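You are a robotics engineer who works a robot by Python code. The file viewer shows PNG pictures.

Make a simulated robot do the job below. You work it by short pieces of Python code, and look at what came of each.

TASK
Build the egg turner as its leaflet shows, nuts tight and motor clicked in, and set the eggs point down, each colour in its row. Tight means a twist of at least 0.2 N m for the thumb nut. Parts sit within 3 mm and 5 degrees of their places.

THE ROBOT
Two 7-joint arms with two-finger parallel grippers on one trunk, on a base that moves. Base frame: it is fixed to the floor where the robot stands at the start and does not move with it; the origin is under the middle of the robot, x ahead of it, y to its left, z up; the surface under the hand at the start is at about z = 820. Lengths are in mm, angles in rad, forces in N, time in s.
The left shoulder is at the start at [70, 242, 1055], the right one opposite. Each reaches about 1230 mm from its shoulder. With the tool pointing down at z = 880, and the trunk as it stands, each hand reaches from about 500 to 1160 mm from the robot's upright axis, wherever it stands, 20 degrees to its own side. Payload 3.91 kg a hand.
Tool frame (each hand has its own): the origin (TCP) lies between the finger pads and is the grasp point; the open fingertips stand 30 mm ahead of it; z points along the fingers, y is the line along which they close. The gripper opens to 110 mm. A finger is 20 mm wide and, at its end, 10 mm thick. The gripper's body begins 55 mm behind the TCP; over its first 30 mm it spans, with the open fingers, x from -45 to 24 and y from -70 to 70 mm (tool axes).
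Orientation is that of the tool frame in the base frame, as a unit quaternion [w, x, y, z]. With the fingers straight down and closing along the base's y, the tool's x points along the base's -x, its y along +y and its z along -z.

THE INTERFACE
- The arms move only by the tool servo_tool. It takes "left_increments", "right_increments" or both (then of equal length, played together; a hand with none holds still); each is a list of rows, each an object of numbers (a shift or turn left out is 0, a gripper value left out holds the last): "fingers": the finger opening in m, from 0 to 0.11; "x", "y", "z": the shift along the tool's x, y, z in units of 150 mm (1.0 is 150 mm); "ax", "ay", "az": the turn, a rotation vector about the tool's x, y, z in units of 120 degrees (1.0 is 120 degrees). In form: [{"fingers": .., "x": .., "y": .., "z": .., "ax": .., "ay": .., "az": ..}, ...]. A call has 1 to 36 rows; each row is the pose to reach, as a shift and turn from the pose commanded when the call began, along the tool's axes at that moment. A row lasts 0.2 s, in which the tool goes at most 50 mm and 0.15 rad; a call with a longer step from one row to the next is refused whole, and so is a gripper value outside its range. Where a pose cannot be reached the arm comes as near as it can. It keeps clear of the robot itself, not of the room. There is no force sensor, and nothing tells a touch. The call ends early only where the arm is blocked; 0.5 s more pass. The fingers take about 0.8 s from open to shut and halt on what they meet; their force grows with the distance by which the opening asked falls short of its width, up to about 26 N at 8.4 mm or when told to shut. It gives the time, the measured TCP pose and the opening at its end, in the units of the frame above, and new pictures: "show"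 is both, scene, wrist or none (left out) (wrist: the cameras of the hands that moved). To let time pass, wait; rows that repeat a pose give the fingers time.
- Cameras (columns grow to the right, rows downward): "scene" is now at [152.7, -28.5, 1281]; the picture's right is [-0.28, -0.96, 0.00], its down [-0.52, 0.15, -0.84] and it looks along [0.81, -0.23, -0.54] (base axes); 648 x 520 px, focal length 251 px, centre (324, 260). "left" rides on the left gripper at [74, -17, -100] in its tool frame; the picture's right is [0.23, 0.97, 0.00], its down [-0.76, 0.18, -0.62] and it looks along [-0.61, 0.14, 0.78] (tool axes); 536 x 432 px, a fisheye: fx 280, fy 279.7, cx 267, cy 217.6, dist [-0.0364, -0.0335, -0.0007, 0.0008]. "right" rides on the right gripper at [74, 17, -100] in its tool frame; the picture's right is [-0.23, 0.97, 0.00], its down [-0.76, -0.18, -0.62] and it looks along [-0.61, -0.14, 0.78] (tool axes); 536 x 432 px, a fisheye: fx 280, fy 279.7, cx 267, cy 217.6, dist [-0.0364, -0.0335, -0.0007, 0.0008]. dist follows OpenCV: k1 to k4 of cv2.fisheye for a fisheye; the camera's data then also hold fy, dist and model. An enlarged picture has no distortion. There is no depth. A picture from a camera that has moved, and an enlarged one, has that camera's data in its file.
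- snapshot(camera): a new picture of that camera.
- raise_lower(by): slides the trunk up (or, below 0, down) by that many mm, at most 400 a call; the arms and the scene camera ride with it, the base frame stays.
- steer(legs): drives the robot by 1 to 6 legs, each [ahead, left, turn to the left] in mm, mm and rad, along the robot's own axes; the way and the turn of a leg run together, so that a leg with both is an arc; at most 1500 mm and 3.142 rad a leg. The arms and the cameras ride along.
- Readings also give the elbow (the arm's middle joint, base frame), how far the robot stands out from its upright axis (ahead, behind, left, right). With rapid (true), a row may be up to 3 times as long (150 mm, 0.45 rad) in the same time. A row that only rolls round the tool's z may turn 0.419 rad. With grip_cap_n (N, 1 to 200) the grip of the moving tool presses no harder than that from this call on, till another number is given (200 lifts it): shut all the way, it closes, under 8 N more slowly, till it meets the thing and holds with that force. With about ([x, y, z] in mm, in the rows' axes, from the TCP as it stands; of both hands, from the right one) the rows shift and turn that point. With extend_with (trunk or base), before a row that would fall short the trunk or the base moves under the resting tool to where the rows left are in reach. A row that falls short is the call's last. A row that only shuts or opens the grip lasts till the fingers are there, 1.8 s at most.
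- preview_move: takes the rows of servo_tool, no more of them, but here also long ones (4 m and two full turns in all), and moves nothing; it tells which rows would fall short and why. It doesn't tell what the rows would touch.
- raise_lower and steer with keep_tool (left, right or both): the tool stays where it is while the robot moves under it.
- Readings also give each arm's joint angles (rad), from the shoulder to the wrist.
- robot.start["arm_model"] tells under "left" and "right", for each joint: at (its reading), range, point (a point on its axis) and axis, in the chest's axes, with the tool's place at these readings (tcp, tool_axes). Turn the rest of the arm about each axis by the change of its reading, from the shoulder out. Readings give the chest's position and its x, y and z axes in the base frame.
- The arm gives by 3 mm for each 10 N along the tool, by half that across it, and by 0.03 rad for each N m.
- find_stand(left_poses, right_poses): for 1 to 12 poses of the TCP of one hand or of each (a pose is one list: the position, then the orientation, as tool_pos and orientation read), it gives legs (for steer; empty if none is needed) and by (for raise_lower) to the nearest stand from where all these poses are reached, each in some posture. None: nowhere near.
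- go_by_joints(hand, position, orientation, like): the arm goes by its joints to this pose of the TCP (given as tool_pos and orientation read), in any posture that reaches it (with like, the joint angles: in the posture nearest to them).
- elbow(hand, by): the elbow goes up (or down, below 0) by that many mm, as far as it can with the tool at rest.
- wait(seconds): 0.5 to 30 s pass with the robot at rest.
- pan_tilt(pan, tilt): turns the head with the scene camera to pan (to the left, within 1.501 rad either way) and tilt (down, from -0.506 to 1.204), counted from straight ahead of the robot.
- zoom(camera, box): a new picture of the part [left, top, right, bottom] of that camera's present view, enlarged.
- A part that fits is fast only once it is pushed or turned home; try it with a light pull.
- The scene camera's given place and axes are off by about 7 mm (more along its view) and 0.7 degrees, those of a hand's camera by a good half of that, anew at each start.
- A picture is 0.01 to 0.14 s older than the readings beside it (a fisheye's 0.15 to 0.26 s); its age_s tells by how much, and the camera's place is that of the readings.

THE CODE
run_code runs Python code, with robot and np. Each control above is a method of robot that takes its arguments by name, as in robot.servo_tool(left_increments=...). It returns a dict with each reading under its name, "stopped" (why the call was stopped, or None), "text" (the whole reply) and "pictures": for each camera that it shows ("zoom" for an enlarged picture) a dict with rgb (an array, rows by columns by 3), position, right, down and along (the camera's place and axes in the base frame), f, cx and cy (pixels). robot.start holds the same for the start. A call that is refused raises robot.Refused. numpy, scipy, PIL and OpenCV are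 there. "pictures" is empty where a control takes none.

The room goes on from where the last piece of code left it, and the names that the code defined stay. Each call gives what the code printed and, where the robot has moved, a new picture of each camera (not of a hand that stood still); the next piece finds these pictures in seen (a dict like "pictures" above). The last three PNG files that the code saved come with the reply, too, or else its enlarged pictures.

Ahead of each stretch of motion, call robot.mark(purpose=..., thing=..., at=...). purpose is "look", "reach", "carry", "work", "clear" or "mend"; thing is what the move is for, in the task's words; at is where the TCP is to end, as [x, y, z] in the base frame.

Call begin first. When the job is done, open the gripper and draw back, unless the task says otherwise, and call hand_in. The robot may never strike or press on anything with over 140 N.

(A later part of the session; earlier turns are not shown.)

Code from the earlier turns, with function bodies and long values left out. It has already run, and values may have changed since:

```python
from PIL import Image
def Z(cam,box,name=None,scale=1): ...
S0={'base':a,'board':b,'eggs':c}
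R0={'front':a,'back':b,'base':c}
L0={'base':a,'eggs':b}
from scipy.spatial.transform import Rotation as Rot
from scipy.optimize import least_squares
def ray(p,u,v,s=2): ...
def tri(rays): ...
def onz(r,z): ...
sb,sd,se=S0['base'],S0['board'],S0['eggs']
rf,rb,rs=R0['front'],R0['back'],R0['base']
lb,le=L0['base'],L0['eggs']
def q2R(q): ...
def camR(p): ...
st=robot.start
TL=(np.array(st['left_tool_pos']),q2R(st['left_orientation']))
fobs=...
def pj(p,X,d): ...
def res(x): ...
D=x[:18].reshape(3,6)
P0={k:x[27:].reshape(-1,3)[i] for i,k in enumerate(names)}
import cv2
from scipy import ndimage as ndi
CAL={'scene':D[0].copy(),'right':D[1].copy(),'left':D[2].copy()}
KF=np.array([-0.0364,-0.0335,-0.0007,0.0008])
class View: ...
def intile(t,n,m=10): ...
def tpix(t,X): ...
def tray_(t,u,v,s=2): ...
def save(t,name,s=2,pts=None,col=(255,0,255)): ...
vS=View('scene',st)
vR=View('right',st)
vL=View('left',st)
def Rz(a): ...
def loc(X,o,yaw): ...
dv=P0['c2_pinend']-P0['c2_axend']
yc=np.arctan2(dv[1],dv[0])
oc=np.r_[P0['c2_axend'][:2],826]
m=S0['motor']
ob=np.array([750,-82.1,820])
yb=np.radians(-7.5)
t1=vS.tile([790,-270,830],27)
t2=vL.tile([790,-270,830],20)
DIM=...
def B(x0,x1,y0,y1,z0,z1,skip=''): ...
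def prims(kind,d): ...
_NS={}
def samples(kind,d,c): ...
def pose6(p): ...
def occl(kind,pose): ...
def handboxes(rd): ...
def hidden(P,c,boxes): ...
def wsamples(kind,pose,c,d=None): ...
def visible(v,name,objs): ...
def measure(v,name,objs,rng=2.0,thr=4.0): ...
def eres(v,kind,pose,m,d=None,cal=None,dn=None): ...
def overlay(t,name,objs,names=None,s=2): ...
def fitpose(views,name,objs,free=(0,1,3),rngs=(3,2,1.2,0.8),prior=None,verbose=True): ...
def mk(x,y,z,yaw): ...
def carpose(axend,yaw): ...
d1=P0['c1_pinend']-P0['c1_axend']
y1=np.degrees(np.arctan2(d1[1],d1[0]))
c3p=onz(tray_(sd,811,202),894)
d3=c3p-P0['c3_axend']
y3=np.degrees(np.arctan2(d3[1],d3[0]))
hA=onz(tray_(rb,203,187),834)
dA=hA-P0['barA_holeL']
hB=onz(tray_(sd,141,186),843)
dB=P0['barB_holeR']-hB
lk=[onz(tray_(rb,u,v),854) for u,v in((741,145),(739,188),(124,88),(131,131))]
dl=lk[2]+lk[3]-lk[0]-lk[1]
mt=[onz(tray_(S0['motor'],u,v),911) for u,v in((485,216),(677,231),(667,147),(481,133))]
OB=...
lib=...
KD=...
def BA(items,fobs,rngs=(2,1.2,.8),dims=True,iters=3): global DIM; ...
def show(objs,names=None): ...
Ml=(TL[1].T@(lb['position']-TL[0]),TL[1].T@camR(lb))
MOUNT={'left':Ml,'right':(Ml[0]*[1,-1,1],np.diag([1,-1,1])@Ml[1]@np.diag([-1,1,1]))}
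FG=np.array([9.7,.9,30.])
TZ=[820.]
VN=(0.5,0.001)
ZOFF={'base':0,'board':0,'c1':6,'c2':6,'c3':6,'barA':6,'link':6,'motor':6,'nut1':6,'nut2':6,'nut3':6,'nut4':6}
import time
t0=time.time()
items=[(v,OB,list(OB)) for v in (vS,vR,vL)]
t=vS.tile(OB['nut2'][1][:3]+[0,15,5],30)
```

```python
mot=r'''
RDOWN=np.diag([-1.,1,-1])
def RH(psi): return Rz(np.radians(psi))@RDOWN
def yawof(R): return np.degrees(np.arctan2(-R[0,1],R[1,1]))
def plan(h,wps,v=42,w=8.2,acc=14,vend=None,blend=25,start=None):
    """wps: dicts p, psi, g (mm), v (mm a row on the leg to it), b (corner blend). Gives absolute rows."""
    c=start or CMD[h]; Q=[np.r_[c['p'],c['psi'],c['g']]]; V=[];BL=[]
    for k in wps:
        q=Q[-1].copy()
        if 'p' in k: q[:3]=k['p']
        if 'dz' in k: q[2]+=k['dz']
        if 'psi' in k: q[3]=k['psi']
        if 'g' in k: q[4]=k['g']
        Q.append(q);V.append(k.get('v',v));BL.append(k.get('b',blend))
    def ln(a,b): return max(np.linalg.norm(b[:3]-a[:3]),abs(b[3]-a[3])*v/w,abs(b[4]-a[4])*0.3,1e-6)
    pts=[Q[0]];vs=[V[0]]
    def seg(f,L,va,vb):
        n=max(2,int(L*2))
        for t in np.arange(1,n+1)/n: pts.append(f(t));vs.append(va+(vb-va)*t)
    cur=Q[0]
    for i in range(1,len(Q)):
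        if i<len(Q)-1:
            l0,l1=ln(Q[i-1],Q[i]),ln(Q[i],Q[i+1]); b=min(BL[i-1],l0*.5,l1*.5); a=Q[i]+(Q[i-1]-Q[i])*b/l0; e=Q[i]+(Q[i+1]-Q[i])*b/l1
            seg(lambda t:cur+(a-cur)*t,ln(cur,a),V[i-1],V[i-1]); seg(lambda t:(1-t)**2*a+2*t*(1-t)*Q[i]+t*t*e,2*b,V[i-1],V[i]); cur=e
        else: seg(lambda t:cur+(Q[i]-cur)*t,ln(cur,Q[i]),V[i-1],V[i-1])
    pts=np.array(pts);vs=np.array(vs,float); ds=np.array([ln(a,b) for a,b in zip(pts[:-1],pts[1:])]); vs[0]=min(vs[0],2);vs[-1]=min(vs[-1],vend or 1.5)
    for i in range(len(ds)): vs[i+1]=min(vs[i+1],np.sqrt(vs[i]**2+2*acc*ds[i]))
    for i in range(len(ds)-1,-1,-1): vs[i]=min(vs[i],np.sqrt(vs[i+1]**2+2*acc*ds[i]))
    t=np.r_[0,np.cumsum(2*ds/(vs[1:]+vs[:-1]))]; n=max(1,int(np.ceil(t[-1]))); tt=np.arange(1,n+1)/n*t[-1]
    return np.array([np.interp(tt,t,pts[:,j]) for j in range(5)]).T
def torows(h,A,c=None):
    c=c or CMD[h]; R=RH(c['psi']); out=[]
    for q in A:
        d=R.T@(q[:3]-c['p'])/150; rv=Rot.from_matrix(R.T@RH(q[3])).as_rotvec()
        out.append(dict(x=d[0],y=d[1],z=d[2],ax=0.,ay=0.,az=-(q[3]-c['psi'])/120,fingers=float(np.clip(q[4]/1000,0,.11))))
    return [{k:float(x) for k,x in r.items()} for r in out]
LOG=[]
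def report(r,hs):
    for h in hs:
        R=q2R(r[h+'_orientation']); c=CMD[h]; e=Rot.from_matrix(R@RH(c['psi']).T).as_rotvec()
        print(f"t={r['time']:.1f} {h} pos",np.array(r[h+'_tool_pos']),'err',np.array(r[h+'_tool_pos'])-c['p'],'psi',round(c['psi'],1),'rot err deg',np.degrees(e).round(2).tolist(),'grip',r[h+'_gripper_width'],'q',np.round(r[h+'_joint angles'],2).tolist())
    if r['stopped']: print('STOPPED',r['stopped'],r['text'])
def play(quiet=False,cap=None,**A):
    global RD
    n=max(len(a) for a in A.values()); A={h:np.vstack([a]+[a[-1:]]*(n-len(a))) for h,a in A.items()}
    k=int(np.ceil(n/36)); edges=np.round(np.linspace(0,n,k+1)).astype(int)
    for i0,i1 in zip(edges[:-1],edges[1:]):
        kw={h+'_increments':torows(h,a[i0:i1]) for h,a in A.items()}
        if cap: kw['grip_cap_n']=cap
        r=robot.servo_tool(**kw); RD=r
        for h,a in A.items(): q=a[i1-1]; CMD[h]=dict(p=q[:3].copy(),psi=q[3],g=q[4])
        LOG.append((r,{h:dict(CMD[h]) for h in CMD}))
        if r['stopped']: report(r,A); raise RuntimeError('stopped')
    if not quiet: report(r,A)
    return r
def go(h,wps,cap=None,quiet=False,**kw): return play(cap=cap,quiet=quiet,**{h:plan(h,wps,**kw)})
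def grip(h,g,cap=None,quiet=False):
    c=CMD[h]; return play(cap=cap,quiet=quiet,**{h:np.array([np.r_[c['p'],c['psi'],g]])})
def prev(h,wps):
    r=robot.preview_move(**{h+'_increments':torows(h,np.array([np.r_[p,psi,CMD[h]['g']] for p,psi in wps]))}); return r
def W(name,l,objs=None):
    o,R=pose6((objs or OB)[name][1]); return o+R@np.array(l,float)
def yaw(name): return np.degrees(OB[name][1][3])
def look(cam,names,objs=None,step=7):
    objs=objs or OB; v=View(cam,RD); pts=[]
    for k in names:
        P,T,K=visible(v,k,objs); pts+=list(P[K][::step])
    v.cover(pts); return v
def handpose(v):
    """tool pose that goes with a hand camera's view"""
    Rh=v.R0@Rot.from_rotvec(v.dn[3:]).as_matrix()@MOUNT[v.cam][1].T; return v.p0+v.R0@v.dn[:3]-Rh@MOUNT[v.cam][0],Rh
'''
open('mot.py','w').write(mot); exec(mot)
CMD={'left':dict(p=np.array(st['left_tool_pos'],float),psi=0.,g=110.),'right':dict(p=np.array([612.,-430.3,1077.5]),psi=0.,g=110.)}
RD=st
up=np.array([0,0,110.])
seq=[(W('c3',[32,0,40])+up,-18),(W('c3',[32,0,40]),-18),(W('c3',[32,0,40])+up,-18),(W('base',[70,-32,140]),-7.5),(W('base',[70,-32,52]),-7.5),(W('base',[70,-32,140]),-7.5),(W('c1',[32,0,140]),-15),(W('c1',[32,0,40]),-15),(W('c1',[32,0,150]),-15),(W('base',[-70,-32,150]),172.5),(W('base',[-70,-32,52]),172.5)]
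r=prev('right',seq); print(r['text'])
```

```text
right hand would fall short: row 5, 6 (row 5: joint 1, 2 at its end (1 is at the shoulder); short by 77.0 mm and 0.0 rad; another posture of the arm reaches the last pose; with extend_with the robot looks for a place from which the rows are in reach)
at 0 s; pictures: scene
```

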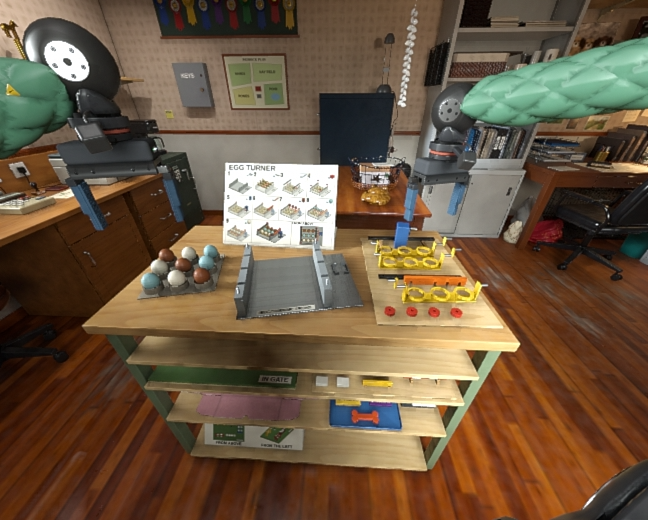

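```python
AM=st['arm_model']
def FK(h,q,rd=None,full=False):
    m=AM[h]; rd=rd or st; R=np.eye(3);t=np.zeros(3); pts=[];axs=[]
    for i in range(7):
        a=np.array(m['axis'][i]);a/=np.linalg.norm(a);p=np.array(m['point'][i]); pts.append(R@p+t);axs.append(R@a)
        Ri=Rot.from_rotvec(a*(q[i]-m['at'][i])).as_matrix(); t=t+R@(p-Ri@p); R=R@Ri
    Cc=np.array(rd['chest axes']).T; c=np.array(rd['chest position'])
    P=c+Cc@(R@np.array(m['tcp'])+t); Rt=Cc@R@np.array(m['tool_axes']).T
    return (P,Rt,c+np.array(pts)@Cc.T,np.array(axs)@Cc.T) if full else (P,Rt)
def IK(h,p,psi,q0,dz=0,it=60,lim=0.0,center=0.0):
    rg=np.array(AM[h]['range']); q=np.array(q0,float); Rt=RH(psi); p=np.array(p,float)-[0,0,dz]
    for k in range(it):
        P,R,pts,ax=FK(h,q,full=True); e=np.r_[(p-P)/300,Rot.from_matrix(Rt@R.T).as_rotvec()]
        J=np.vstack([np.cross(ax,P-pts).T/300,ax.T])
        u=(q-rg.mean(1))/((rg[:,1]-rg[:,0])/2); gn=-center*u**9
        for _ in range(2):
            Ji=J.T@np.linalg.inv(J@J.T+1e-4*np.eye(6)); dq=Ji@e+(np.eye(7)-Ji@J)@gn*(k<it-8)
            bad=((q+dq>rg[:,1]-lim)&(dq>0)&(q>rg[:,1]-lim-1e-6))|((q+dq<rg[:,0]+lim)&(dq<0)&(q<rg[:,0]+lim+1e-6))
            if not bad.any(): break
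            J[:,bad]=0; gn[bad]=0
        q=np.clip(q+dq*min(1,.3/(abs(dq).max()+1e-9)),rg[:,0]+lim,rg[:,1]-lim)
        if not center and np.linalg.norm(e)<1e-4: break
    return q,np.linalg.norm(e)*300,pts[3]
print(FK('right',st['right_joint angles'])[0],FK('left',st['left_joint angles'])[0])
TG={'c3':(W('c3',[32,0,40]),-18),'c1':(W('c1',[32,0,40]),-15),'nut4':(W('nut4',[0,0,32]),-18),'nut1':(W('nut1',[0,0,32]),-18),'barB':(W('barB',[0,0,30]),72),'slot3':(W('base',[70,-32,52]),-7.5),'slot1':(W('base',[-70,-32,52]),-7.5),'slot1r':(W('base',[-70,-32,52]),172.5),'FL':(W('base',[-110,110,105]),0),'BL':(W('base',[110,110,105]),0),'FR':(W('base',[-110,-110,105]),0),'BR':(W('base',[110,-110,105]),0)}
qa=np.array(st['right_joint angles']); qb=np.array([1.648,.764,1.093,2.037,1.267,-2.011+.1,0]); qc=np.array([1.648,.764,1.093,2.037,-1.87,1.9,0])
np.set_printoptions(precision=2)
for nm,q0 in (('present',qa),('b',qb),('c',qc)):
    print(nm)
    for k,(p,psi) in TG.items():
        q,e,el=IK('right',p,psi,q0,center=.3); print(' ',k,q,round(e,1),el.round(0))
np.set_printoptions(precision=1)
```

```text
[ 604.5 -428.7 1082.2] [ 611.9  164.  1136.2]
present
  c3 [-0.79  2.21  0.43  1.66  2.01 -1.1   0.68] 0.0 [ 334. -666. 1267.]
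  c1 [-0.42  2.02  0.22  2.23  1.77 -1.14  1.02] 0.0 [ 203. -726. 1260.]
  nut4 [-0.04  1.9  -0.15  2.34  1.69 -1.2   1.04] 0.0 [ 114. -755. 1224.]
  nut1 [-0.65  2.18  0.46  2.34  1.75 -1.05  1.36] 0.0 [ 292. -676. 1292.]
  barB [-0.99  2.36  0.53  1.34  2.15 -1.14 -1.05] 0.0 [ 418. -612. 1246.]
  slot3 [-1.15  2.57  1.01  1.71  1.89 -1.19  1.1 ] 17.6 [ 509. -511. 1227.]
  slot1 [-1.04  2.56  0.93  2.01  1.87 -1.11  1.34] 0.0 [ 484. -517. 1273.]
  slot1r [-1.04  2.56  0.93  2.01  1.87 -1.12 -1.8 ] 0.0 [ 484. -517. 1272.]
  FL [-1.15  2.57  1.24  2.05  1.83 -1.22  1.38] 68.0 [ 507. -508. 1235.]
  BL [-1.15  2.57  1.15  1.72  1.88 -1.14  1.03] 125.3 [ 508. -509. 1232.]
  FR [-0.86  2.41  0.85  2.14  1.92 -1.15  1.15] 0.0 [ 406. -583. 1309.]
  BR [-1.05  2.55  0.9   1.6   2.01 -1.23  0.78] 0.0 [ 485. -520. 1266.]
b
  c3 [ 1.41  1.18 -1.36  1.66  1.52 -1.64  0.79] 0.0 [ 309. -729. 1024.]
  c1 [ 1.    1.39 -0.95  2.23  1.53 -1.68  1.06] 0.0 [ 187. -770. 1005.]
  nut4 [-0.39  1.52  0.4   2.34  1.54 -1.62  1.06] 0.0 [  96. -783. 1027.]
  nut1 [ 1.34  1.24 -1.32  2.34  1.54 -1.64  1.41] 0.0 [ 278. -742. 1014.]
  barB [ 1.49  1.   -1.44  1.34  1.51 -1.62 -0.92] 0.0 [ 393. -678. 1031.]
  slot3 [ 1.64  0.63 -1.66  1.66  1.63 -1.52  1.16] 0.0 [ 528. -532. 1084.]
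  slot1 [ 1.67  0.72 -1.67  2.01  1.62 -1.51  1.41] 0.0 [ 499. -573. 1091.]
  slot1r [ 1.66  0.72 -1.66  2.01  1.62 -1.51 -1.73] 0.0 [ 499. -572. 1089.]
  FL [ 1.78  0.46 -1.69  1.93  1.74 -1.48  1.45] 0.0 [ 561. -450. 1155.]
  BL [ 1.72  0.36 -1.68  1.39  1.72 -1.54  1.03] 0.0 [ 585. -397. 1127.]
  FR [ 1.77  0.89 -1.67  2.14  1.7  -1.55  1.25] 0.0 [ 434. -639. 1122.]
  BR [ 1.73  0.71 -1.69  1.6   1.69 -1.55  0.88] 0.0 [ 499. -568. 1120.]
c
  c3 [ 1.43  1.18 -1.39  1.66 -1.62  1.63 -2.35] 0.0 [ 308. -729. 1028.]
  c1 [-0.44  2.    0.24  2.23 -1.39  1.16 -2.12] 0.0 [ 201. -731. 1249.]
  nut4 [-0.44  1.52  0.45  2.34 -1.6   1.61 -2.09] 0.0 [  96. -783. 1030.]
  nut1 [ 1.34  1.24 -1.33  2.34 -1.61  1.64 -1.74] 0.0 [ 278. -742. 1015.]
  barB [ 1.48  1.   -1.43  1.34 -1.63  1.62  2.22] 0.0 [ 393. -678. 1031.]
  slot3 [ 1.65  0.63 -1.66  1.66 -1.51  1.52 -1.98] 0.0 [ 528. -532. 1086.]
  slot1 [ 1.67  0.72 -1.67  2.01 -1.52  1.51 -1.73] 0.0 [ 499. -573. 1091.]
  slot1r [ 1.67  0.72 -1.68  2.01 -1.52  1.5   1.41] 0.0 [ 499. -572. 1094.]
  FL [ 1.79  0.46 -1.7   1.93 -1.4   1.48 -1.69] 0.0 [ 561. -450. 1157.]
  BL [ 1.73  0.36 -1.7   1.39 -1.41  1.53 -2.12] 0.0 [ 585. -396. 1130.]
  FR [ 1.76  0.89 -1.67  2.14 -1.44  1.55 -1.9 ] 0.0 [ 434. -639. 1122.]
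  BR [ 1.73  0.71 -1.69  1.6  -1.45  1.55 -2.26] 0.0 [ 499. -568. 1119.]
at 0 s; pictures: none, as the robot has not moved
```

```python
def quat(R):
    x,y,z,w=Rot.from_matrix(R).as_quat(); return [float(w),float(x),float(y),float(z)]
def L(a): return [round(float(x),2) for x in a]
psi=yaw('c3')+90; hov=W('c3',[32,0,40]); hov[2]=1005
q,e,el=IK('right',hov,psi,[1.45,1.15,-1.45,1.66,1.6,-1.7,.8]); print(q.round(2).tolist(),e,el)
path=np.array([FK('right',qa+(q-qa)*t)[0] for t in np.linspace(0,1,9)]); print(path)
assert path[:,2].min()>985
robot.mark(purpose='reach',thing='back egg carrier',at=L(W('c3',[32,0,40])))
r=robot.go_by_joints(hand='right',position=L(hov),orientation=quat(RH(psi)),like=L(q)); RD=r
CMD['right']=dict(p=np.array(L(hov)),psi=psi,g=110.); report(r,['right']); print(r['text'])
```

```text
[1.61, 1.16, -1.36, 1.63, 1.6, -1.82, 0.79] 0.00012062006259107267 [ 321.5 -722.7 1072.5]
[[ 604.5 -428.7 1082.2]
 [ 586.6 -532.2 1092.4]
 [ 569.  -609.7 1075.2]
 [ 565.4 -656.1 1039. ]
 [ 582.7 -670.7  997.9]
 [ 619.4 -657.5  966. ]
 [ 668.7 -623.8  953.8]
 [ 721.1 -579.1  966.4]
 [ 768.5 -533.5 1005. ]]
Traceback (most recent call last):
  File "code15", line 8, in <module>
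    assert path[:,2].min()>985
           ^^^^^^^^^^^^^^^^^^^
AssertionError
at 0 s; pictures: none, as the robot has not moved
```

```python
hov[2]=1055
best=None
for q1 in (1.0,1.2,1.4,1.6):
    q,e,el=IK('right',hov,psi,[q1,1.15,-q1+.35,1.66,1.6,-1.9,.8]); path=np.array([FK('right',qa+(q-qa)*t)[0] for t in np.linspace(0,1,17)])
    print(q.round(2).tolist(),round(e,2),el,path[:,2].min().round(),path[:,1].min().round())
q,e,el=IK('right',hov,psi,[1.4,1.15,-1.15,1.66,1.6,-1.9,.8]); path=np.array([FK('right',qa+(q-qa)*t)[0] for t in np.linspace(0,1,17)])
print(q.round(2).tolist(),path[:,2].min())
assert path[:,2].min()>985 and e<1
robot.mark(purpose='reach',thing='back egg carrier',at=L(W('c3',[32,0,40])))
r=robot.go_by_joints(hand='right',position=L(hov),orientation=quat(RH(psi)),like=L(q)); RD=r
CMD['right']=dict(p=np.array(L(hov)),psi=psi,g=110.); report(r,['right']); print(r['text'])
```

```text
[1.44, 1.09, -1.02, 1.6, 1.51, -2.01, 0.79] 0.0 [ 348.2 -707.7 1036.1] 997.0 -675.0
[1.44, 1.09, -1.02, 1.6, 1.51, -2.01, 0.79] 0.01 [ 348.3 -707.7 1036. ] 997.0 -675.0
[1.47, 1.1, -1.06, 1.6, 1.53, -1.99, 0.79] 0.01 [ 345.3 -709.7 1043.8] 995.0 -675.0
[1.61, 1.13, -1.26, 1.6, 1.6, -1.92, 0.79] 0.0 [ 334.4 -715.6 1074.6] 987.0 -674.0
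[1.51, 1.11, -1.12, 1.6, 1.55, -1.97, 0.79] 992.9096204310815
t=8.5 right pos [ 768.8 -533.7 1055.4] err [ 0.3 -0.2  0.4] psi -18.1 rot err deg [-0.13, -0.1, -0.17] grip 109.9 q [1.71, 1.15, -1.37, 1.62, 1.64, -1.88, 0.81]
time: 8.5
left_tool_pos: [620.3, 163.8, 1131.2]
left_orientation: [0.0, 0.0, 1.0, 0.001]
left_gripper_width: 110.0
left_joint angles: [1.658, 0.768, -1.1, 2.037, -1.26, 2.007, -1.787]
left_elbow: [482.9, 594.3, 1103.2]
right_tool_pos: [768.8, -533.7, 1055.4]
right_orientation: [0.001, 0.159, 0.987, -0.001]
right_gripper_width: 109.9
right_joint angles: [1.709, 1.148, -1.374, 1.618, 1.641, -1.883, 0.806]
right_elbow: [323.4, -721.5, 1093.0]
trunk travel left (down, up): [-500.0, 440.0]
robot x, y, heading: [-1.5, -0.8, 0.004]
stands out: [830.0, 270.0, 685.0, 807.0]
chest position: [8.6, -1.2, 1051.9]
chest axes: [[1.0, 0.0001, -0.0089], [0.0, 1.0, 0.0018], [0.0089, -0.0018, 1.0]]
head pan, tilt: [-0.281, 0.559]
at 9 s; pictures: scene, right
```

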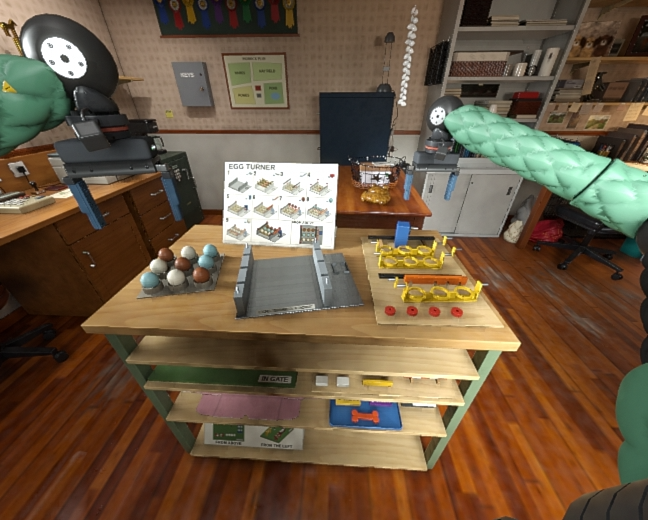

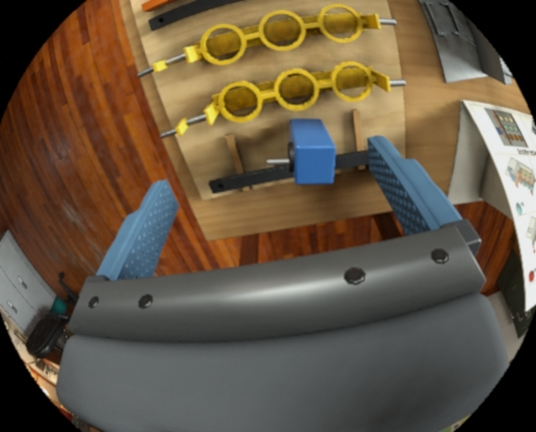

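```python
v1=look('right',list(OB)); s1=look('scene',list(OB))
print('cam-implied tool',handpose(v1)[0],RD['right_tool_pos'])
items+=[(v1,OB,list(OB)),(s1,OB,list(OB))]
C=BA(items,fobs,rngs=(3,1.5,.8),iters=2); show(OB)
for v,_,_ in items: print(v.cam,v.dn[:3].round(2).tolist(),np.degrees(v.dn[3:]).round(3).tolist())
seq=[(W('c3',[32,0,40]),-18),(W('c3',[32,0,40])+up,-18),(W('base',[70,-32,140]),-7.5),(W('base',[70,-32,52]),-7.5),(W('base',[70,-32,140]),-7.5),(W('c1',[32,0,140]),-15),(W('c1',[32,0,40]),-15),(W('c1',[32,0,150]),-15),(W('base',[-70,-32,150]),172.5),(W('base',[-70,-32,52]),172.5)]
print(prev('right',seq)['text'])
t=v1.tile(W('motor',[0,0,40]),80); overlay(t,'a.png',OB)
```

```text
cam-implied tool [ 768.4 -534.4 1056.2] [768.8, -533.7, 1055.4]
rng 3 n 8121 med 0.62
rng 1.5 n 7897 med 0.43
rng 0.8 n 7980 med 0.3
scene [2.18, 0.52, -10.79] [-0.116, 0.251, 0.164]
right [1.83, 3.16, 1.69] [0.064, -0.422, -0.152]
left [-2.88, 0.87, -0.12] [-0.123, 0.18, 0.061]
FG [9.71, 0.94, 30.09] table 820.78
base [751.74, -83.29, 820.77] [-7.54, 0.0, 0.0]
board [682.37, -484.26, 820.78] [-18.16, 0.0, 0.0]
c1 [551.35, -470.05, 826.8] [75.0, 0.0, 0.0]
c2 [710.02, -480.81, 826.75] [-108.14, 0.0, 0.0]
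c3 [778.54, -503.29, 826.78] [-108.13, 0.0, 0.0]
barA [649.01, -479.21, 826.76] [-108.38, 0.0, 0.0]
barB [875.84, -547.84, 834.75] [-108.11, 0.0, 0.0]
link [613.71, -503.03, 826.76] [-108.61, 0.0, 0.0]
motor [840.16, -523.35, 826.82] [-118.47, 0.0, 0.0]
nut1 [540.36, -316.56, 826.77] [0.51, 0.0, 0.0]
nut2 [523.18, -368.9, 826.78] [1.12, 0.0, 0.0]
nut3 [506.03, -421.27, 826.78] [-0.23, 0.0, 0.0]
nut4 [488.87, -473.6, 826.77] [0.32, 0.0, 0.0]
scene [-0.63, 0.42, 0.05] [-0.085, -0.109, 0.04]
right [0.28, -0.37, 0.23] [0.021, -0.0, -0.011]
left [-0.22, 0.6, -0.72] [-0.013, -0.01, -0.011]
right [-0.05, -0.3, 0.56] [0.004, -0.011, -0.009]
scene [-0.62, 0.55, 0.0] [-0.072, -0.104, 0.036]
every row is in reach
at 9 s; pictures: scene, a.png
```

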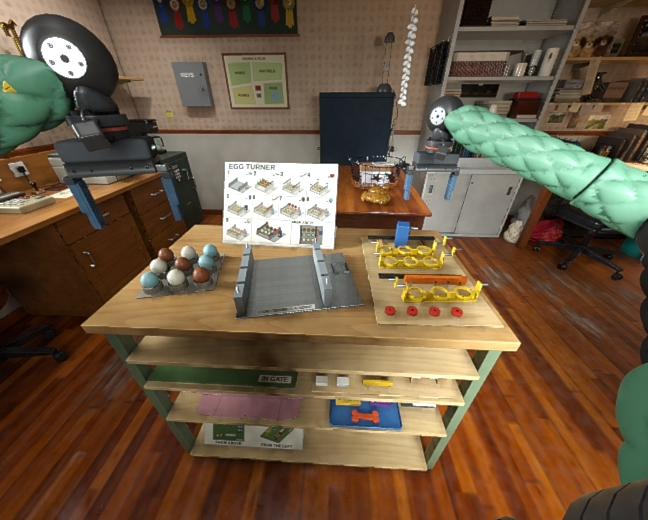

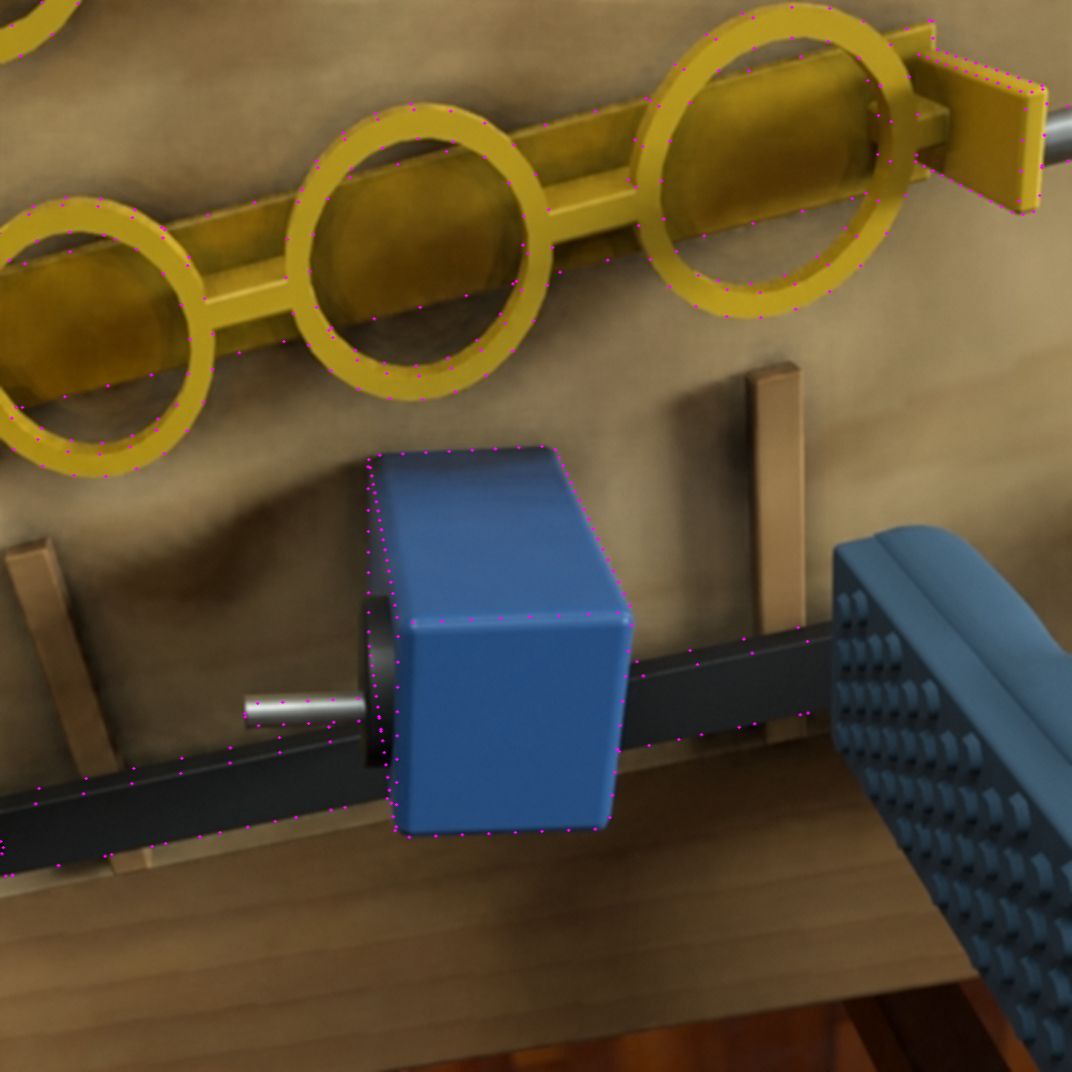

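```python
lib=lib.replace("""                    if hv: J.append(""","""                    if not(hv and v is hv[0]): J.append(J[-1]); cols.append(iv+6*views.index(v)+k)
                    if hv: J.append(""")
_D=dict(DIM); exec(lib); DIM=_D
VN=(0.35,0.0006)
C=BA(items,fobs,rngs=(1.2,.8),iters=2); show(OB,['base','c1','c2','c3'])
for v,_,_ in items: print(v.cam,v.dn[:3].round(2).tolist(),np.degrees(v.dn[3:]).round(3).tolist())
gp=W('c3',[32,0,40]); robot.mark(purpose='reach',thing='back egg carrier',at=L(gp))
go('right',[dict(p=gp+[0,0,35],psi=yaw('c3')+90,g=44),dict(p=gp,v=14)])
v2=look('right',['c3','c2','board','motor','barB']); print('cam-implied',handpose(v2)[0])
T=dict(OB); fitpose([v2],'c3',T,free=(0,1,2,3)); overlay(v2.box([130,50,430,290]),'a.png',OB)
```

```text
rng 1.2 n 7944 med 0.27
rng 0.8 n 7879 med 0.26
scene [1.58, 1.15, -10.63] [-0.192, 0.148, 0.195]
right [1.88, 3.16, 1.88] [0.081, -0.441, -0.175]
left [-2.85, 0.83, 0.02] [-0.125, 0.148, 0.039]
FG [9.69, 0.9, 30.07] table 820.66
base [751.72, -83.37, 820.64] [-7.53, 0.0, 0.0]
c1 [551.36, -470.19, 826.67] [75.01, 0.0, 0.0]
c2 [710.03, -480.93, 826.64] [-108.13, 0.0, 0.0]
c3 [778.58, -503.41, 826.66] [-108.11, 0.0, 0.0]
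scene [0.01, 0.03, -0.03] [0.0, -0.002, -0.003]
right [0.21, -0.28, 0.12] [0.017, 0.009, -0.003]
left [-0.16, 0.42, -0.54] [-0.007, -0.006, -0.004]
right [-0.03, -0.18, 0.43] [-0.005, -0.012, -0.004]
scene [-0.01, -0.02, -0.0] [-0.001, 0.003, 0.004]
t=10.6 right pos [ 768.3 -534.6  866. ] err [-0.3 -0.8 -0.7] psi -18.1 rot err deg [-0.13, -0.1, 0.05] grip 44.4 q [1.49, 1.2, -1.45, 1.69, 1.54, -1.61, 0.8]
cam-implied [ 767.3 -534.8  869.4]
c3 [ 778.2 -502.8  827.7] [-108.03, 0.0, 0.0] n [278] med 0.24
at 11 s; pictures: scene, right, a.png
```

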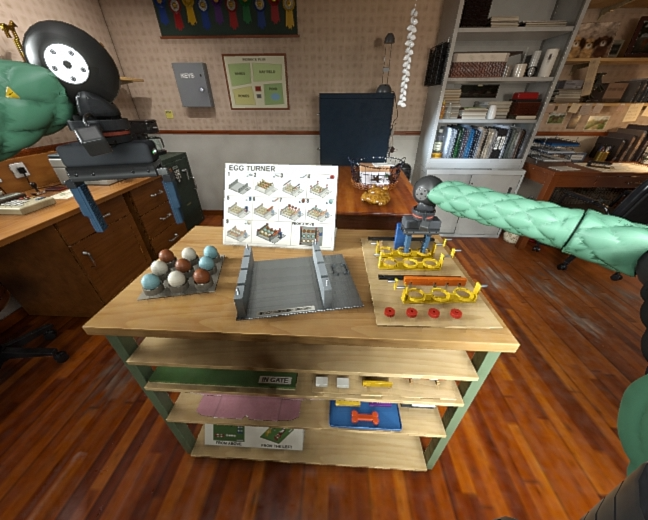

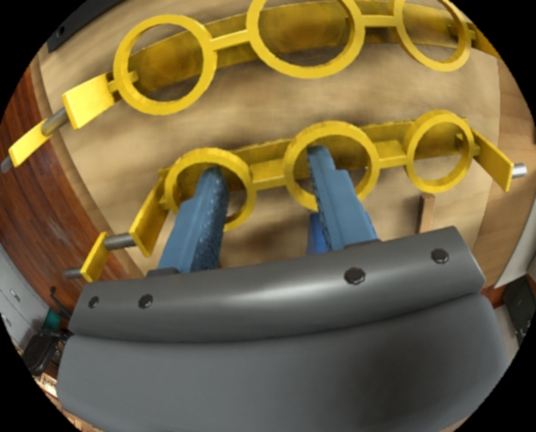

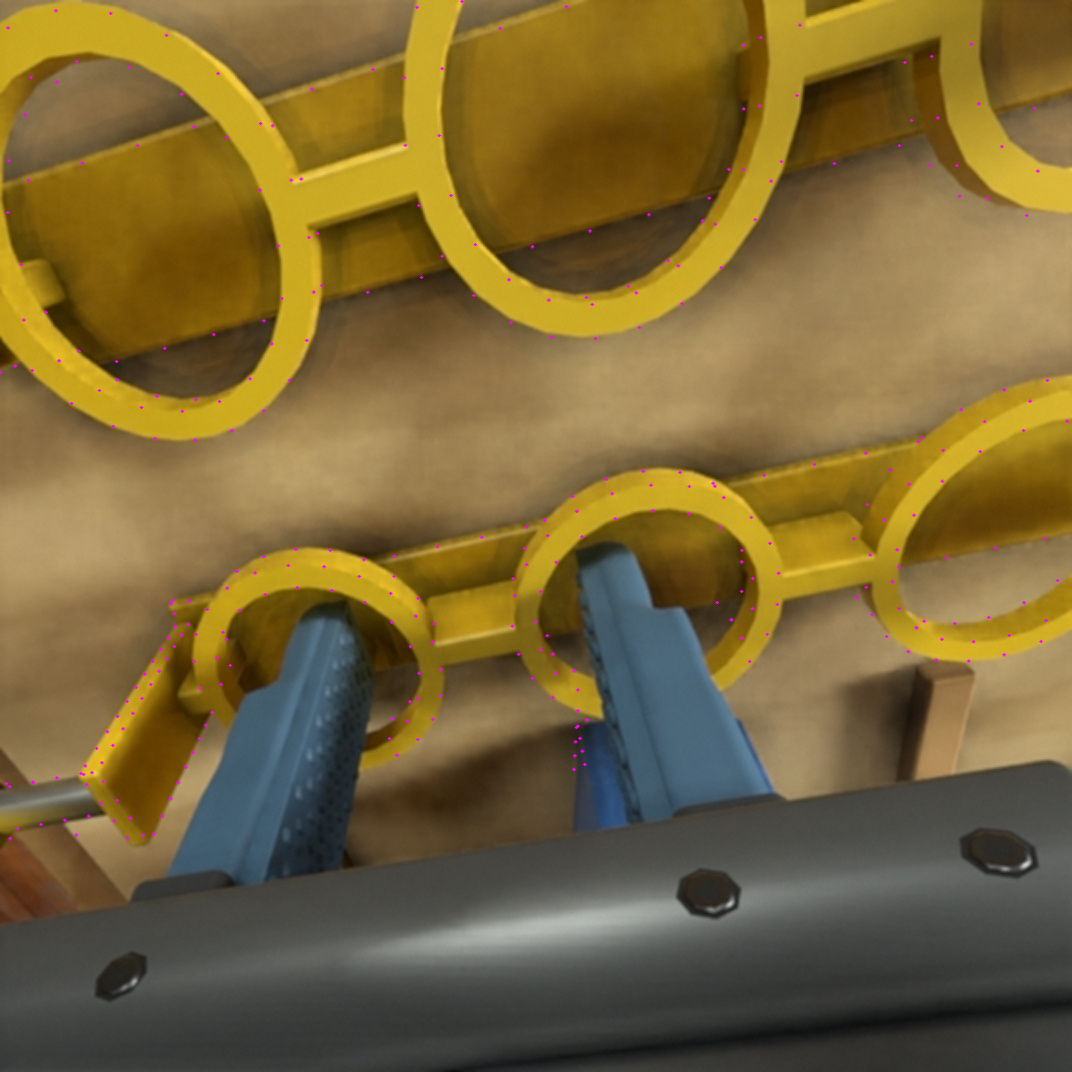

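```python
def fitcam(v,objs,names,rngs=(3,1.5,.8),sg=(1.5,.004),verbose=True):
    """refine this view's own pose from things whose places are known"""
    for rng in rngs:
        ms=[(n,measure(v,n,objs,rng)) for n in names]; ms=[(n,m) for n,m in ms if len(m)]
        c,_=v.pose(); Ps=np.vstack([wsamples(*objs[n],c)[0][m[:,0].astype(int)] for n,m in ms]); M=np.vstack([m for n,m in ms])
        def f(x):
            n_,_=v.norm(Ps,None,x); return np.r_[((n_-M[:,1:3])*M[:,3:5]).sum(1)/M[:,5],x[:3]/sg[0],x[3:]/sg[1]]
        s=least_squares(f,v.dn,loss='cauchy',f_scale=max(1,rng),x_scale=[1,1,1,.003,.003,.003]); v.dn=s.x
    if verbose:
        msg=f'{v.cam} n {len(M)} med {np.median(abs(s.fun)):.2f} dn {v.dn[:3].round(2).tolist()} {np.degrees(v.dn[3:]).round(2).tolist()}'
        if v.cam!='scene':
            p,R=handpose(v); c=CMD[v.cam]; msg+=f" | tool-cmd {(p-c['p']).round(2).tolist()} rot {np.degrees(Rot.from_matrix(R@RH(c['psi']).T).as_rotvec()).round(2).tolist()}"
        print(msg)
print(handpose(View('right',RD))[0])
fitcam(v2,OB,['c3','c2','board'])
robot.mark(purpose='reach',thing='back egg carrier',at=L(gp))
c=CMD['right']; play(right=np.array([np.r_[c['p'],c['psi'],g] for g in (38,33,29,24,18)]))
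v3=look('right',['c3','c2','board']); print(handpose(v3)[0]); fitcam(v3,OB,['c2','board'])
T=dict(OB); fitpose([v3],'c3',T,free=range(6)); show(OB,['c3'])
```

```text
[ 767.3 -534.8  869.4]
right n 577 med 0.26 dn [-0.27, -0.14, 1.29] [0.03, -0.02, 0.08] | tool-cmd [-0.99, -1.54, 1.57] rot [0.04, -0.25, 0.14]
t=11.9 right pos [ 768.3 -534.3  865.9] err [-0.3 -0.5 -0.8] psi -18.1 rot err deg [0.15, 0.21, 0.05] grip 27.6 q [1.49, 1.2, -1.45, 1.69, 1.54, -1.61, 0.8]
[ 767.6 -536.3  868.7]
right n 298 med 0.29 dn [1.59, -0.54, 1.34] [-0.04, 0.07, 0.11] | tool-cmd [0.31, -1.21, 0.72] rot [0.26, -0.06, 0.14]
c3 [ 779.  -504.4  826.6] [-107.91, 0.01, 0.03] n [264] med 0.25
c3 [778.58, -503.41, 826.66] [-108.11, 0.0, 0.0]
at 12 s; pictures: scene, right, 135_zoom.png, 136_zoom.png, 137_zoom.png
```

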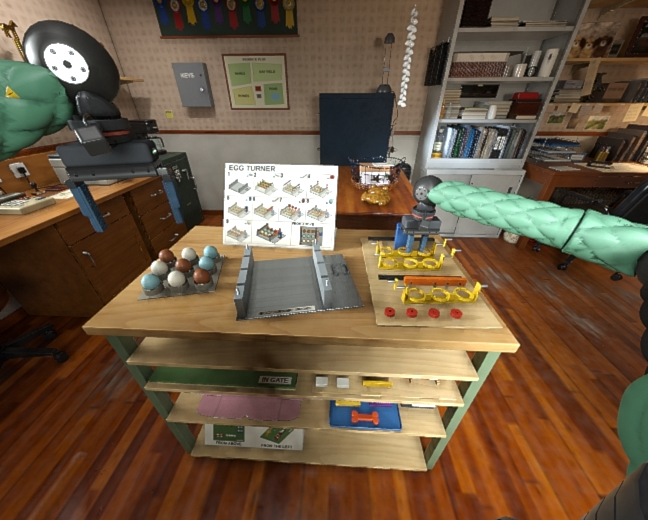

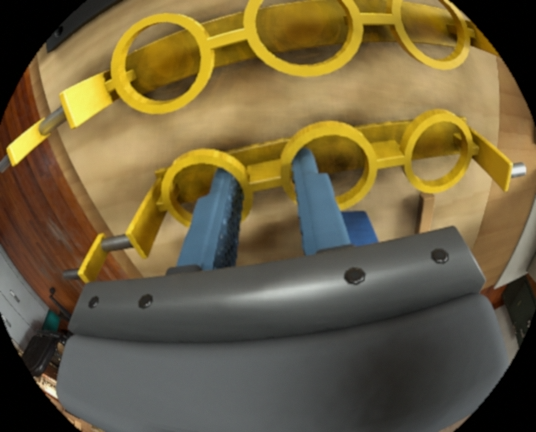

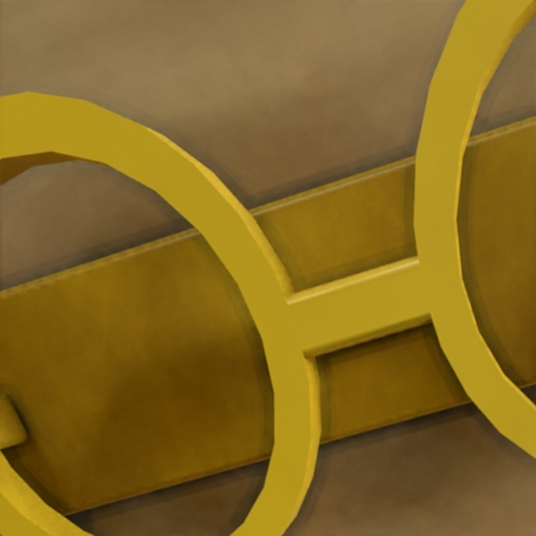

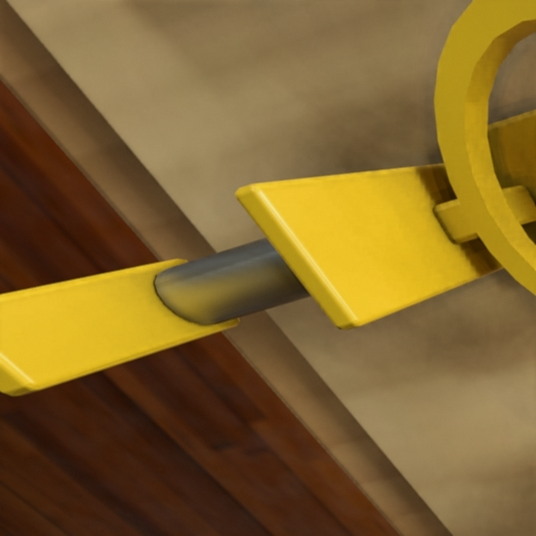

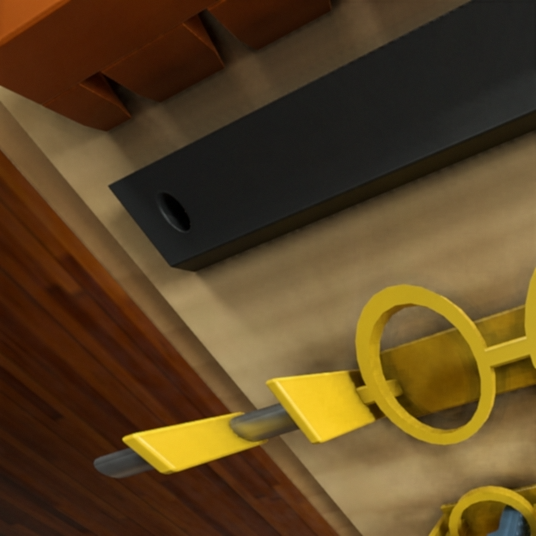

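```python
def toH(v,pose):
    p,R=handpose(v); o,Ro=pose6(pose); return R.T@(o-p),R.T@Ro
def fromH(p,R,H): return np.r_[p+R@H[0],Rot.from_matrix(R@H[1]).as_euler('ZYX')]
def wrap(a): return (a+180)%360-180
def toolfor(H,pos,yw,near):
    """tool position and psi that put the held thing at pos with this yaw"""
    y0=np.degrees(fromH(np.zeros(3),RH(0),H)[3]); psi=near+wrap(yw-y0-near); return np.array(pos)-RH(psi)@H[0],psi
def inbase(pose):
    o,R=pose6(OB['base'][1]); p,Rp=pose6(pose); return (R.T@(p-o)).round(2).tolist(),np.degrees(Rot.from_matrix(R.T@Rp).as_euler('ZYX')).round(2).tolist()
def nopic(): Image.new('RGB',(8,8)).save('n.png')
H=toH(v3,T['c3'][1]); print(H[0])
p,psi=toolfor(H,W('base',[70,0,72]),yaw('base')-90,0); pend,_=toolfor(H,W('base',[70,0,12]),yaw('base')-90,0)
robot.mark(purpose='carry',thing='back egg carrier',at=L(pend))
c=CMD['right']
go('right',[dict(p=c['p']+[-3,0,25],v=16,b=10),dict(p=np.r_[c['p'][:2]+[-6,0],985],b=35),dict(p=np.r_[p[:2],985],psi=psi,b=35),dict(p=p,v=20)])
def held(name,H,static=('base',),h='right',free=range(6),extra=True):
    c=CMD[h]; OB[name]=(OB[name][0],fromH(c['p'],RH(c['psi']),H))
    v=look(h,[name]+list(static)); OB[name]=(OB[name][0],fromH(*handpose(v),H)); fitcam(v,OB,static)
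    OB[name]=(OB[name][0],fromH(*handpose(v),H)); fitpose([v],name,OB,free=free,rngs=(2,1.2,.8),verbose=False); H2=toH(v,OB[name][1])
    print('slip in hand',(H2[0]-H[0]).round(2).tolist(),np.degrees(Rot.from_matrix(H2[1]@H[1].T).as_rotvec()).round(2).tolist(),'| in base',inbase(OB[name][1]))
    return v,H2
v4,H=held('c3',H); s4=look('scene',['base','c3']); fitcam(s4,OB,['base']); T=dict(OB); fitpose([v4,s4],'c3',T,free=range(6),rngs=(2,1,.8)); print(inbase(T['c3'][1]))
overlay(s4.box([226,215,370,331]),'a.png',OB)
```

```text
[-0.1 32.  41. ]
t=16.5 right pos [ 816.1 -124.   932.8] err [-0.7  0.3 -0.8] psi -7.6 rot err deg [0.13, 0.22, -0.21] grip 27.4 q [1.59, 0.64, -1.45, 1.68, 1.59, -1.7, 1.18]
right n 251 med 0.31 dn [0.71, -0.73, 1.09] [0.02, 0.06, 0.08] | tool-cmd [0.37, 0.23, 0.69] rot [0.1, 0.09, -0.15]
slip in hand [-0.01, -0.03, 0.02] [-0.01, 0.05, -0.0] | in base ([70.36, 0.31, 72.72], [-90.15, -0.16, -0.1])
scene n 439 med 0.22 dn [-0.26, -0.33, 0.11] [-0.02, 0.02, -0.02]
c3 [821.5 -92.3 893.2] [-97.65, -0.11, -0.08] n [272, 329] med 0.38
([70.4, 0.27, 72.59], [-90.12, -0.11, -0.08])
at 17 s; pictures: scene, right, a.png
```

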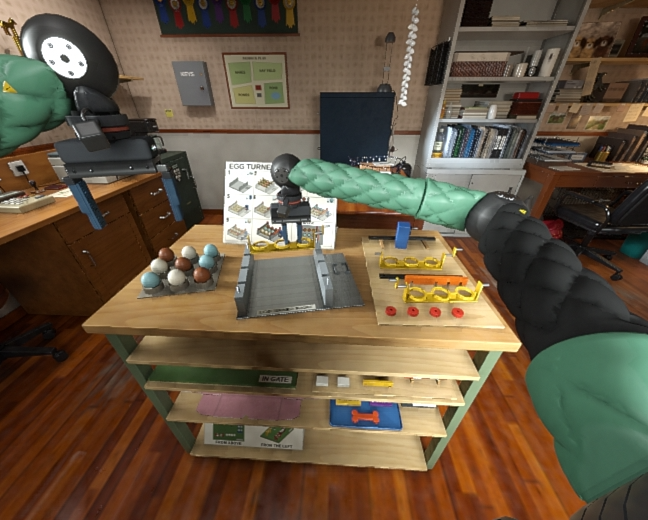

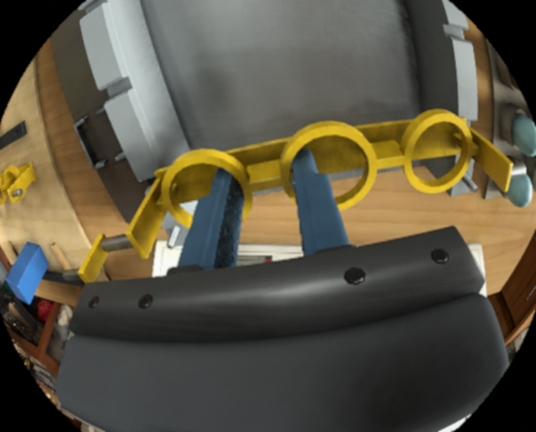

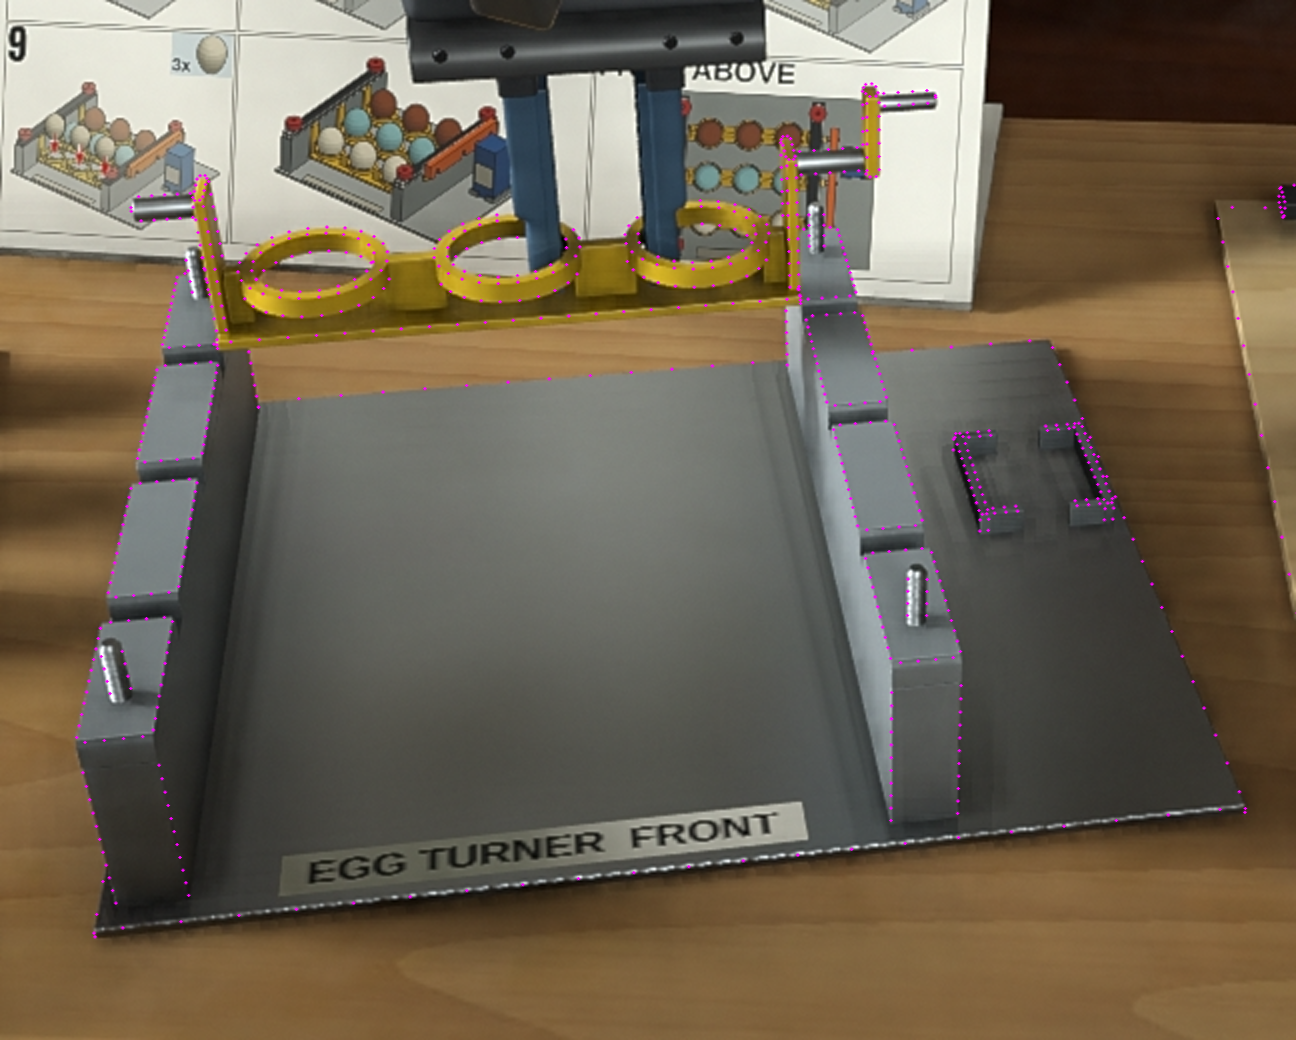

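```python
def onplane(r,name,ax,val):
    o,R=pose6(OB[name][1]); c=R.T@(r[0]-o); d=R.T@r[1]; return c+d*(val-c[ax])/d[ax]
print('seam',onplane(tray_(sb,920,597),'base',0,-127.7),onplane(tray_(sb,115,679),'base',0,-127.7), 'slot floor',onplane(tray_(t2,748,62),'base',1,-99.8),onplane(tray_(t2,860,477),'base',1,-99.8),onplane(tray_(t2,872,530),'base',1,-99.8),onplane(tray_(t2,833,556),'base',1,-99.8))
def corr(name,pos,yw,h='right'):
    """commanded pose that brings the held thing from where it is seen to pos, yaw"""
    c=CMD[h]; cur=OB[name][1]; da=wrap(yw-np.degrees(cur[3])); return np.array(pos)+Rz(np.radians(da))@(c['p']-cur[:3]),c['psi']+da
zs=64.2-9+4-DIM['az']; print(zs)
p,psi=corr('c3',W('base',[70,0,zs+0.6]),yaw('base')-90)
go('right',[dict(p=p+[0,0,45],psi=psi,v=14,b=5),dict(p=p+[0,0,14],v=14,b=5),dict(p=p,v=5)])
v5,H=held('c3',H); s5=look('scene',['base','c3']); overlay(s5.box([226,215,370,331]),'a.png',OB)
```

```text
seam [-127.7 -110.    55.9] [-127.7  110.    55.5] slot floor [-65.4 -99.8  55.9] [ -4.2 -99.8  55.7] [  4.6 -99.8  56.1] [  6.1 -99.8  64.1]
11.41603870024592
t=18.3 right pos [ 816.3 -125.8  873.8] err [-0.2 -1.3  0.9] psi -7.4 rot err deg [0.13, 0.22, -0.24] grip 27.4 q [1.52, 0.65, -1.48, 1.69, 1.54, -1.64, 1.18]
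right n 162 med 0.26 dn [1.08, 0.85, 0.6] [-0.01, 0.07, -0.04] | tool-cmd [-0.13, -0.59, 2.89] rot [-0.0, 0.02, -0.17]
slip in hand [0.07, -0.01, -0.06] [0.05, 0.1, 0.02] | in base ([69.6, -0.97, 14.22], [-90.04, -0.3, -0.12])
at 18 s; pictures: scene, right, a.png
```

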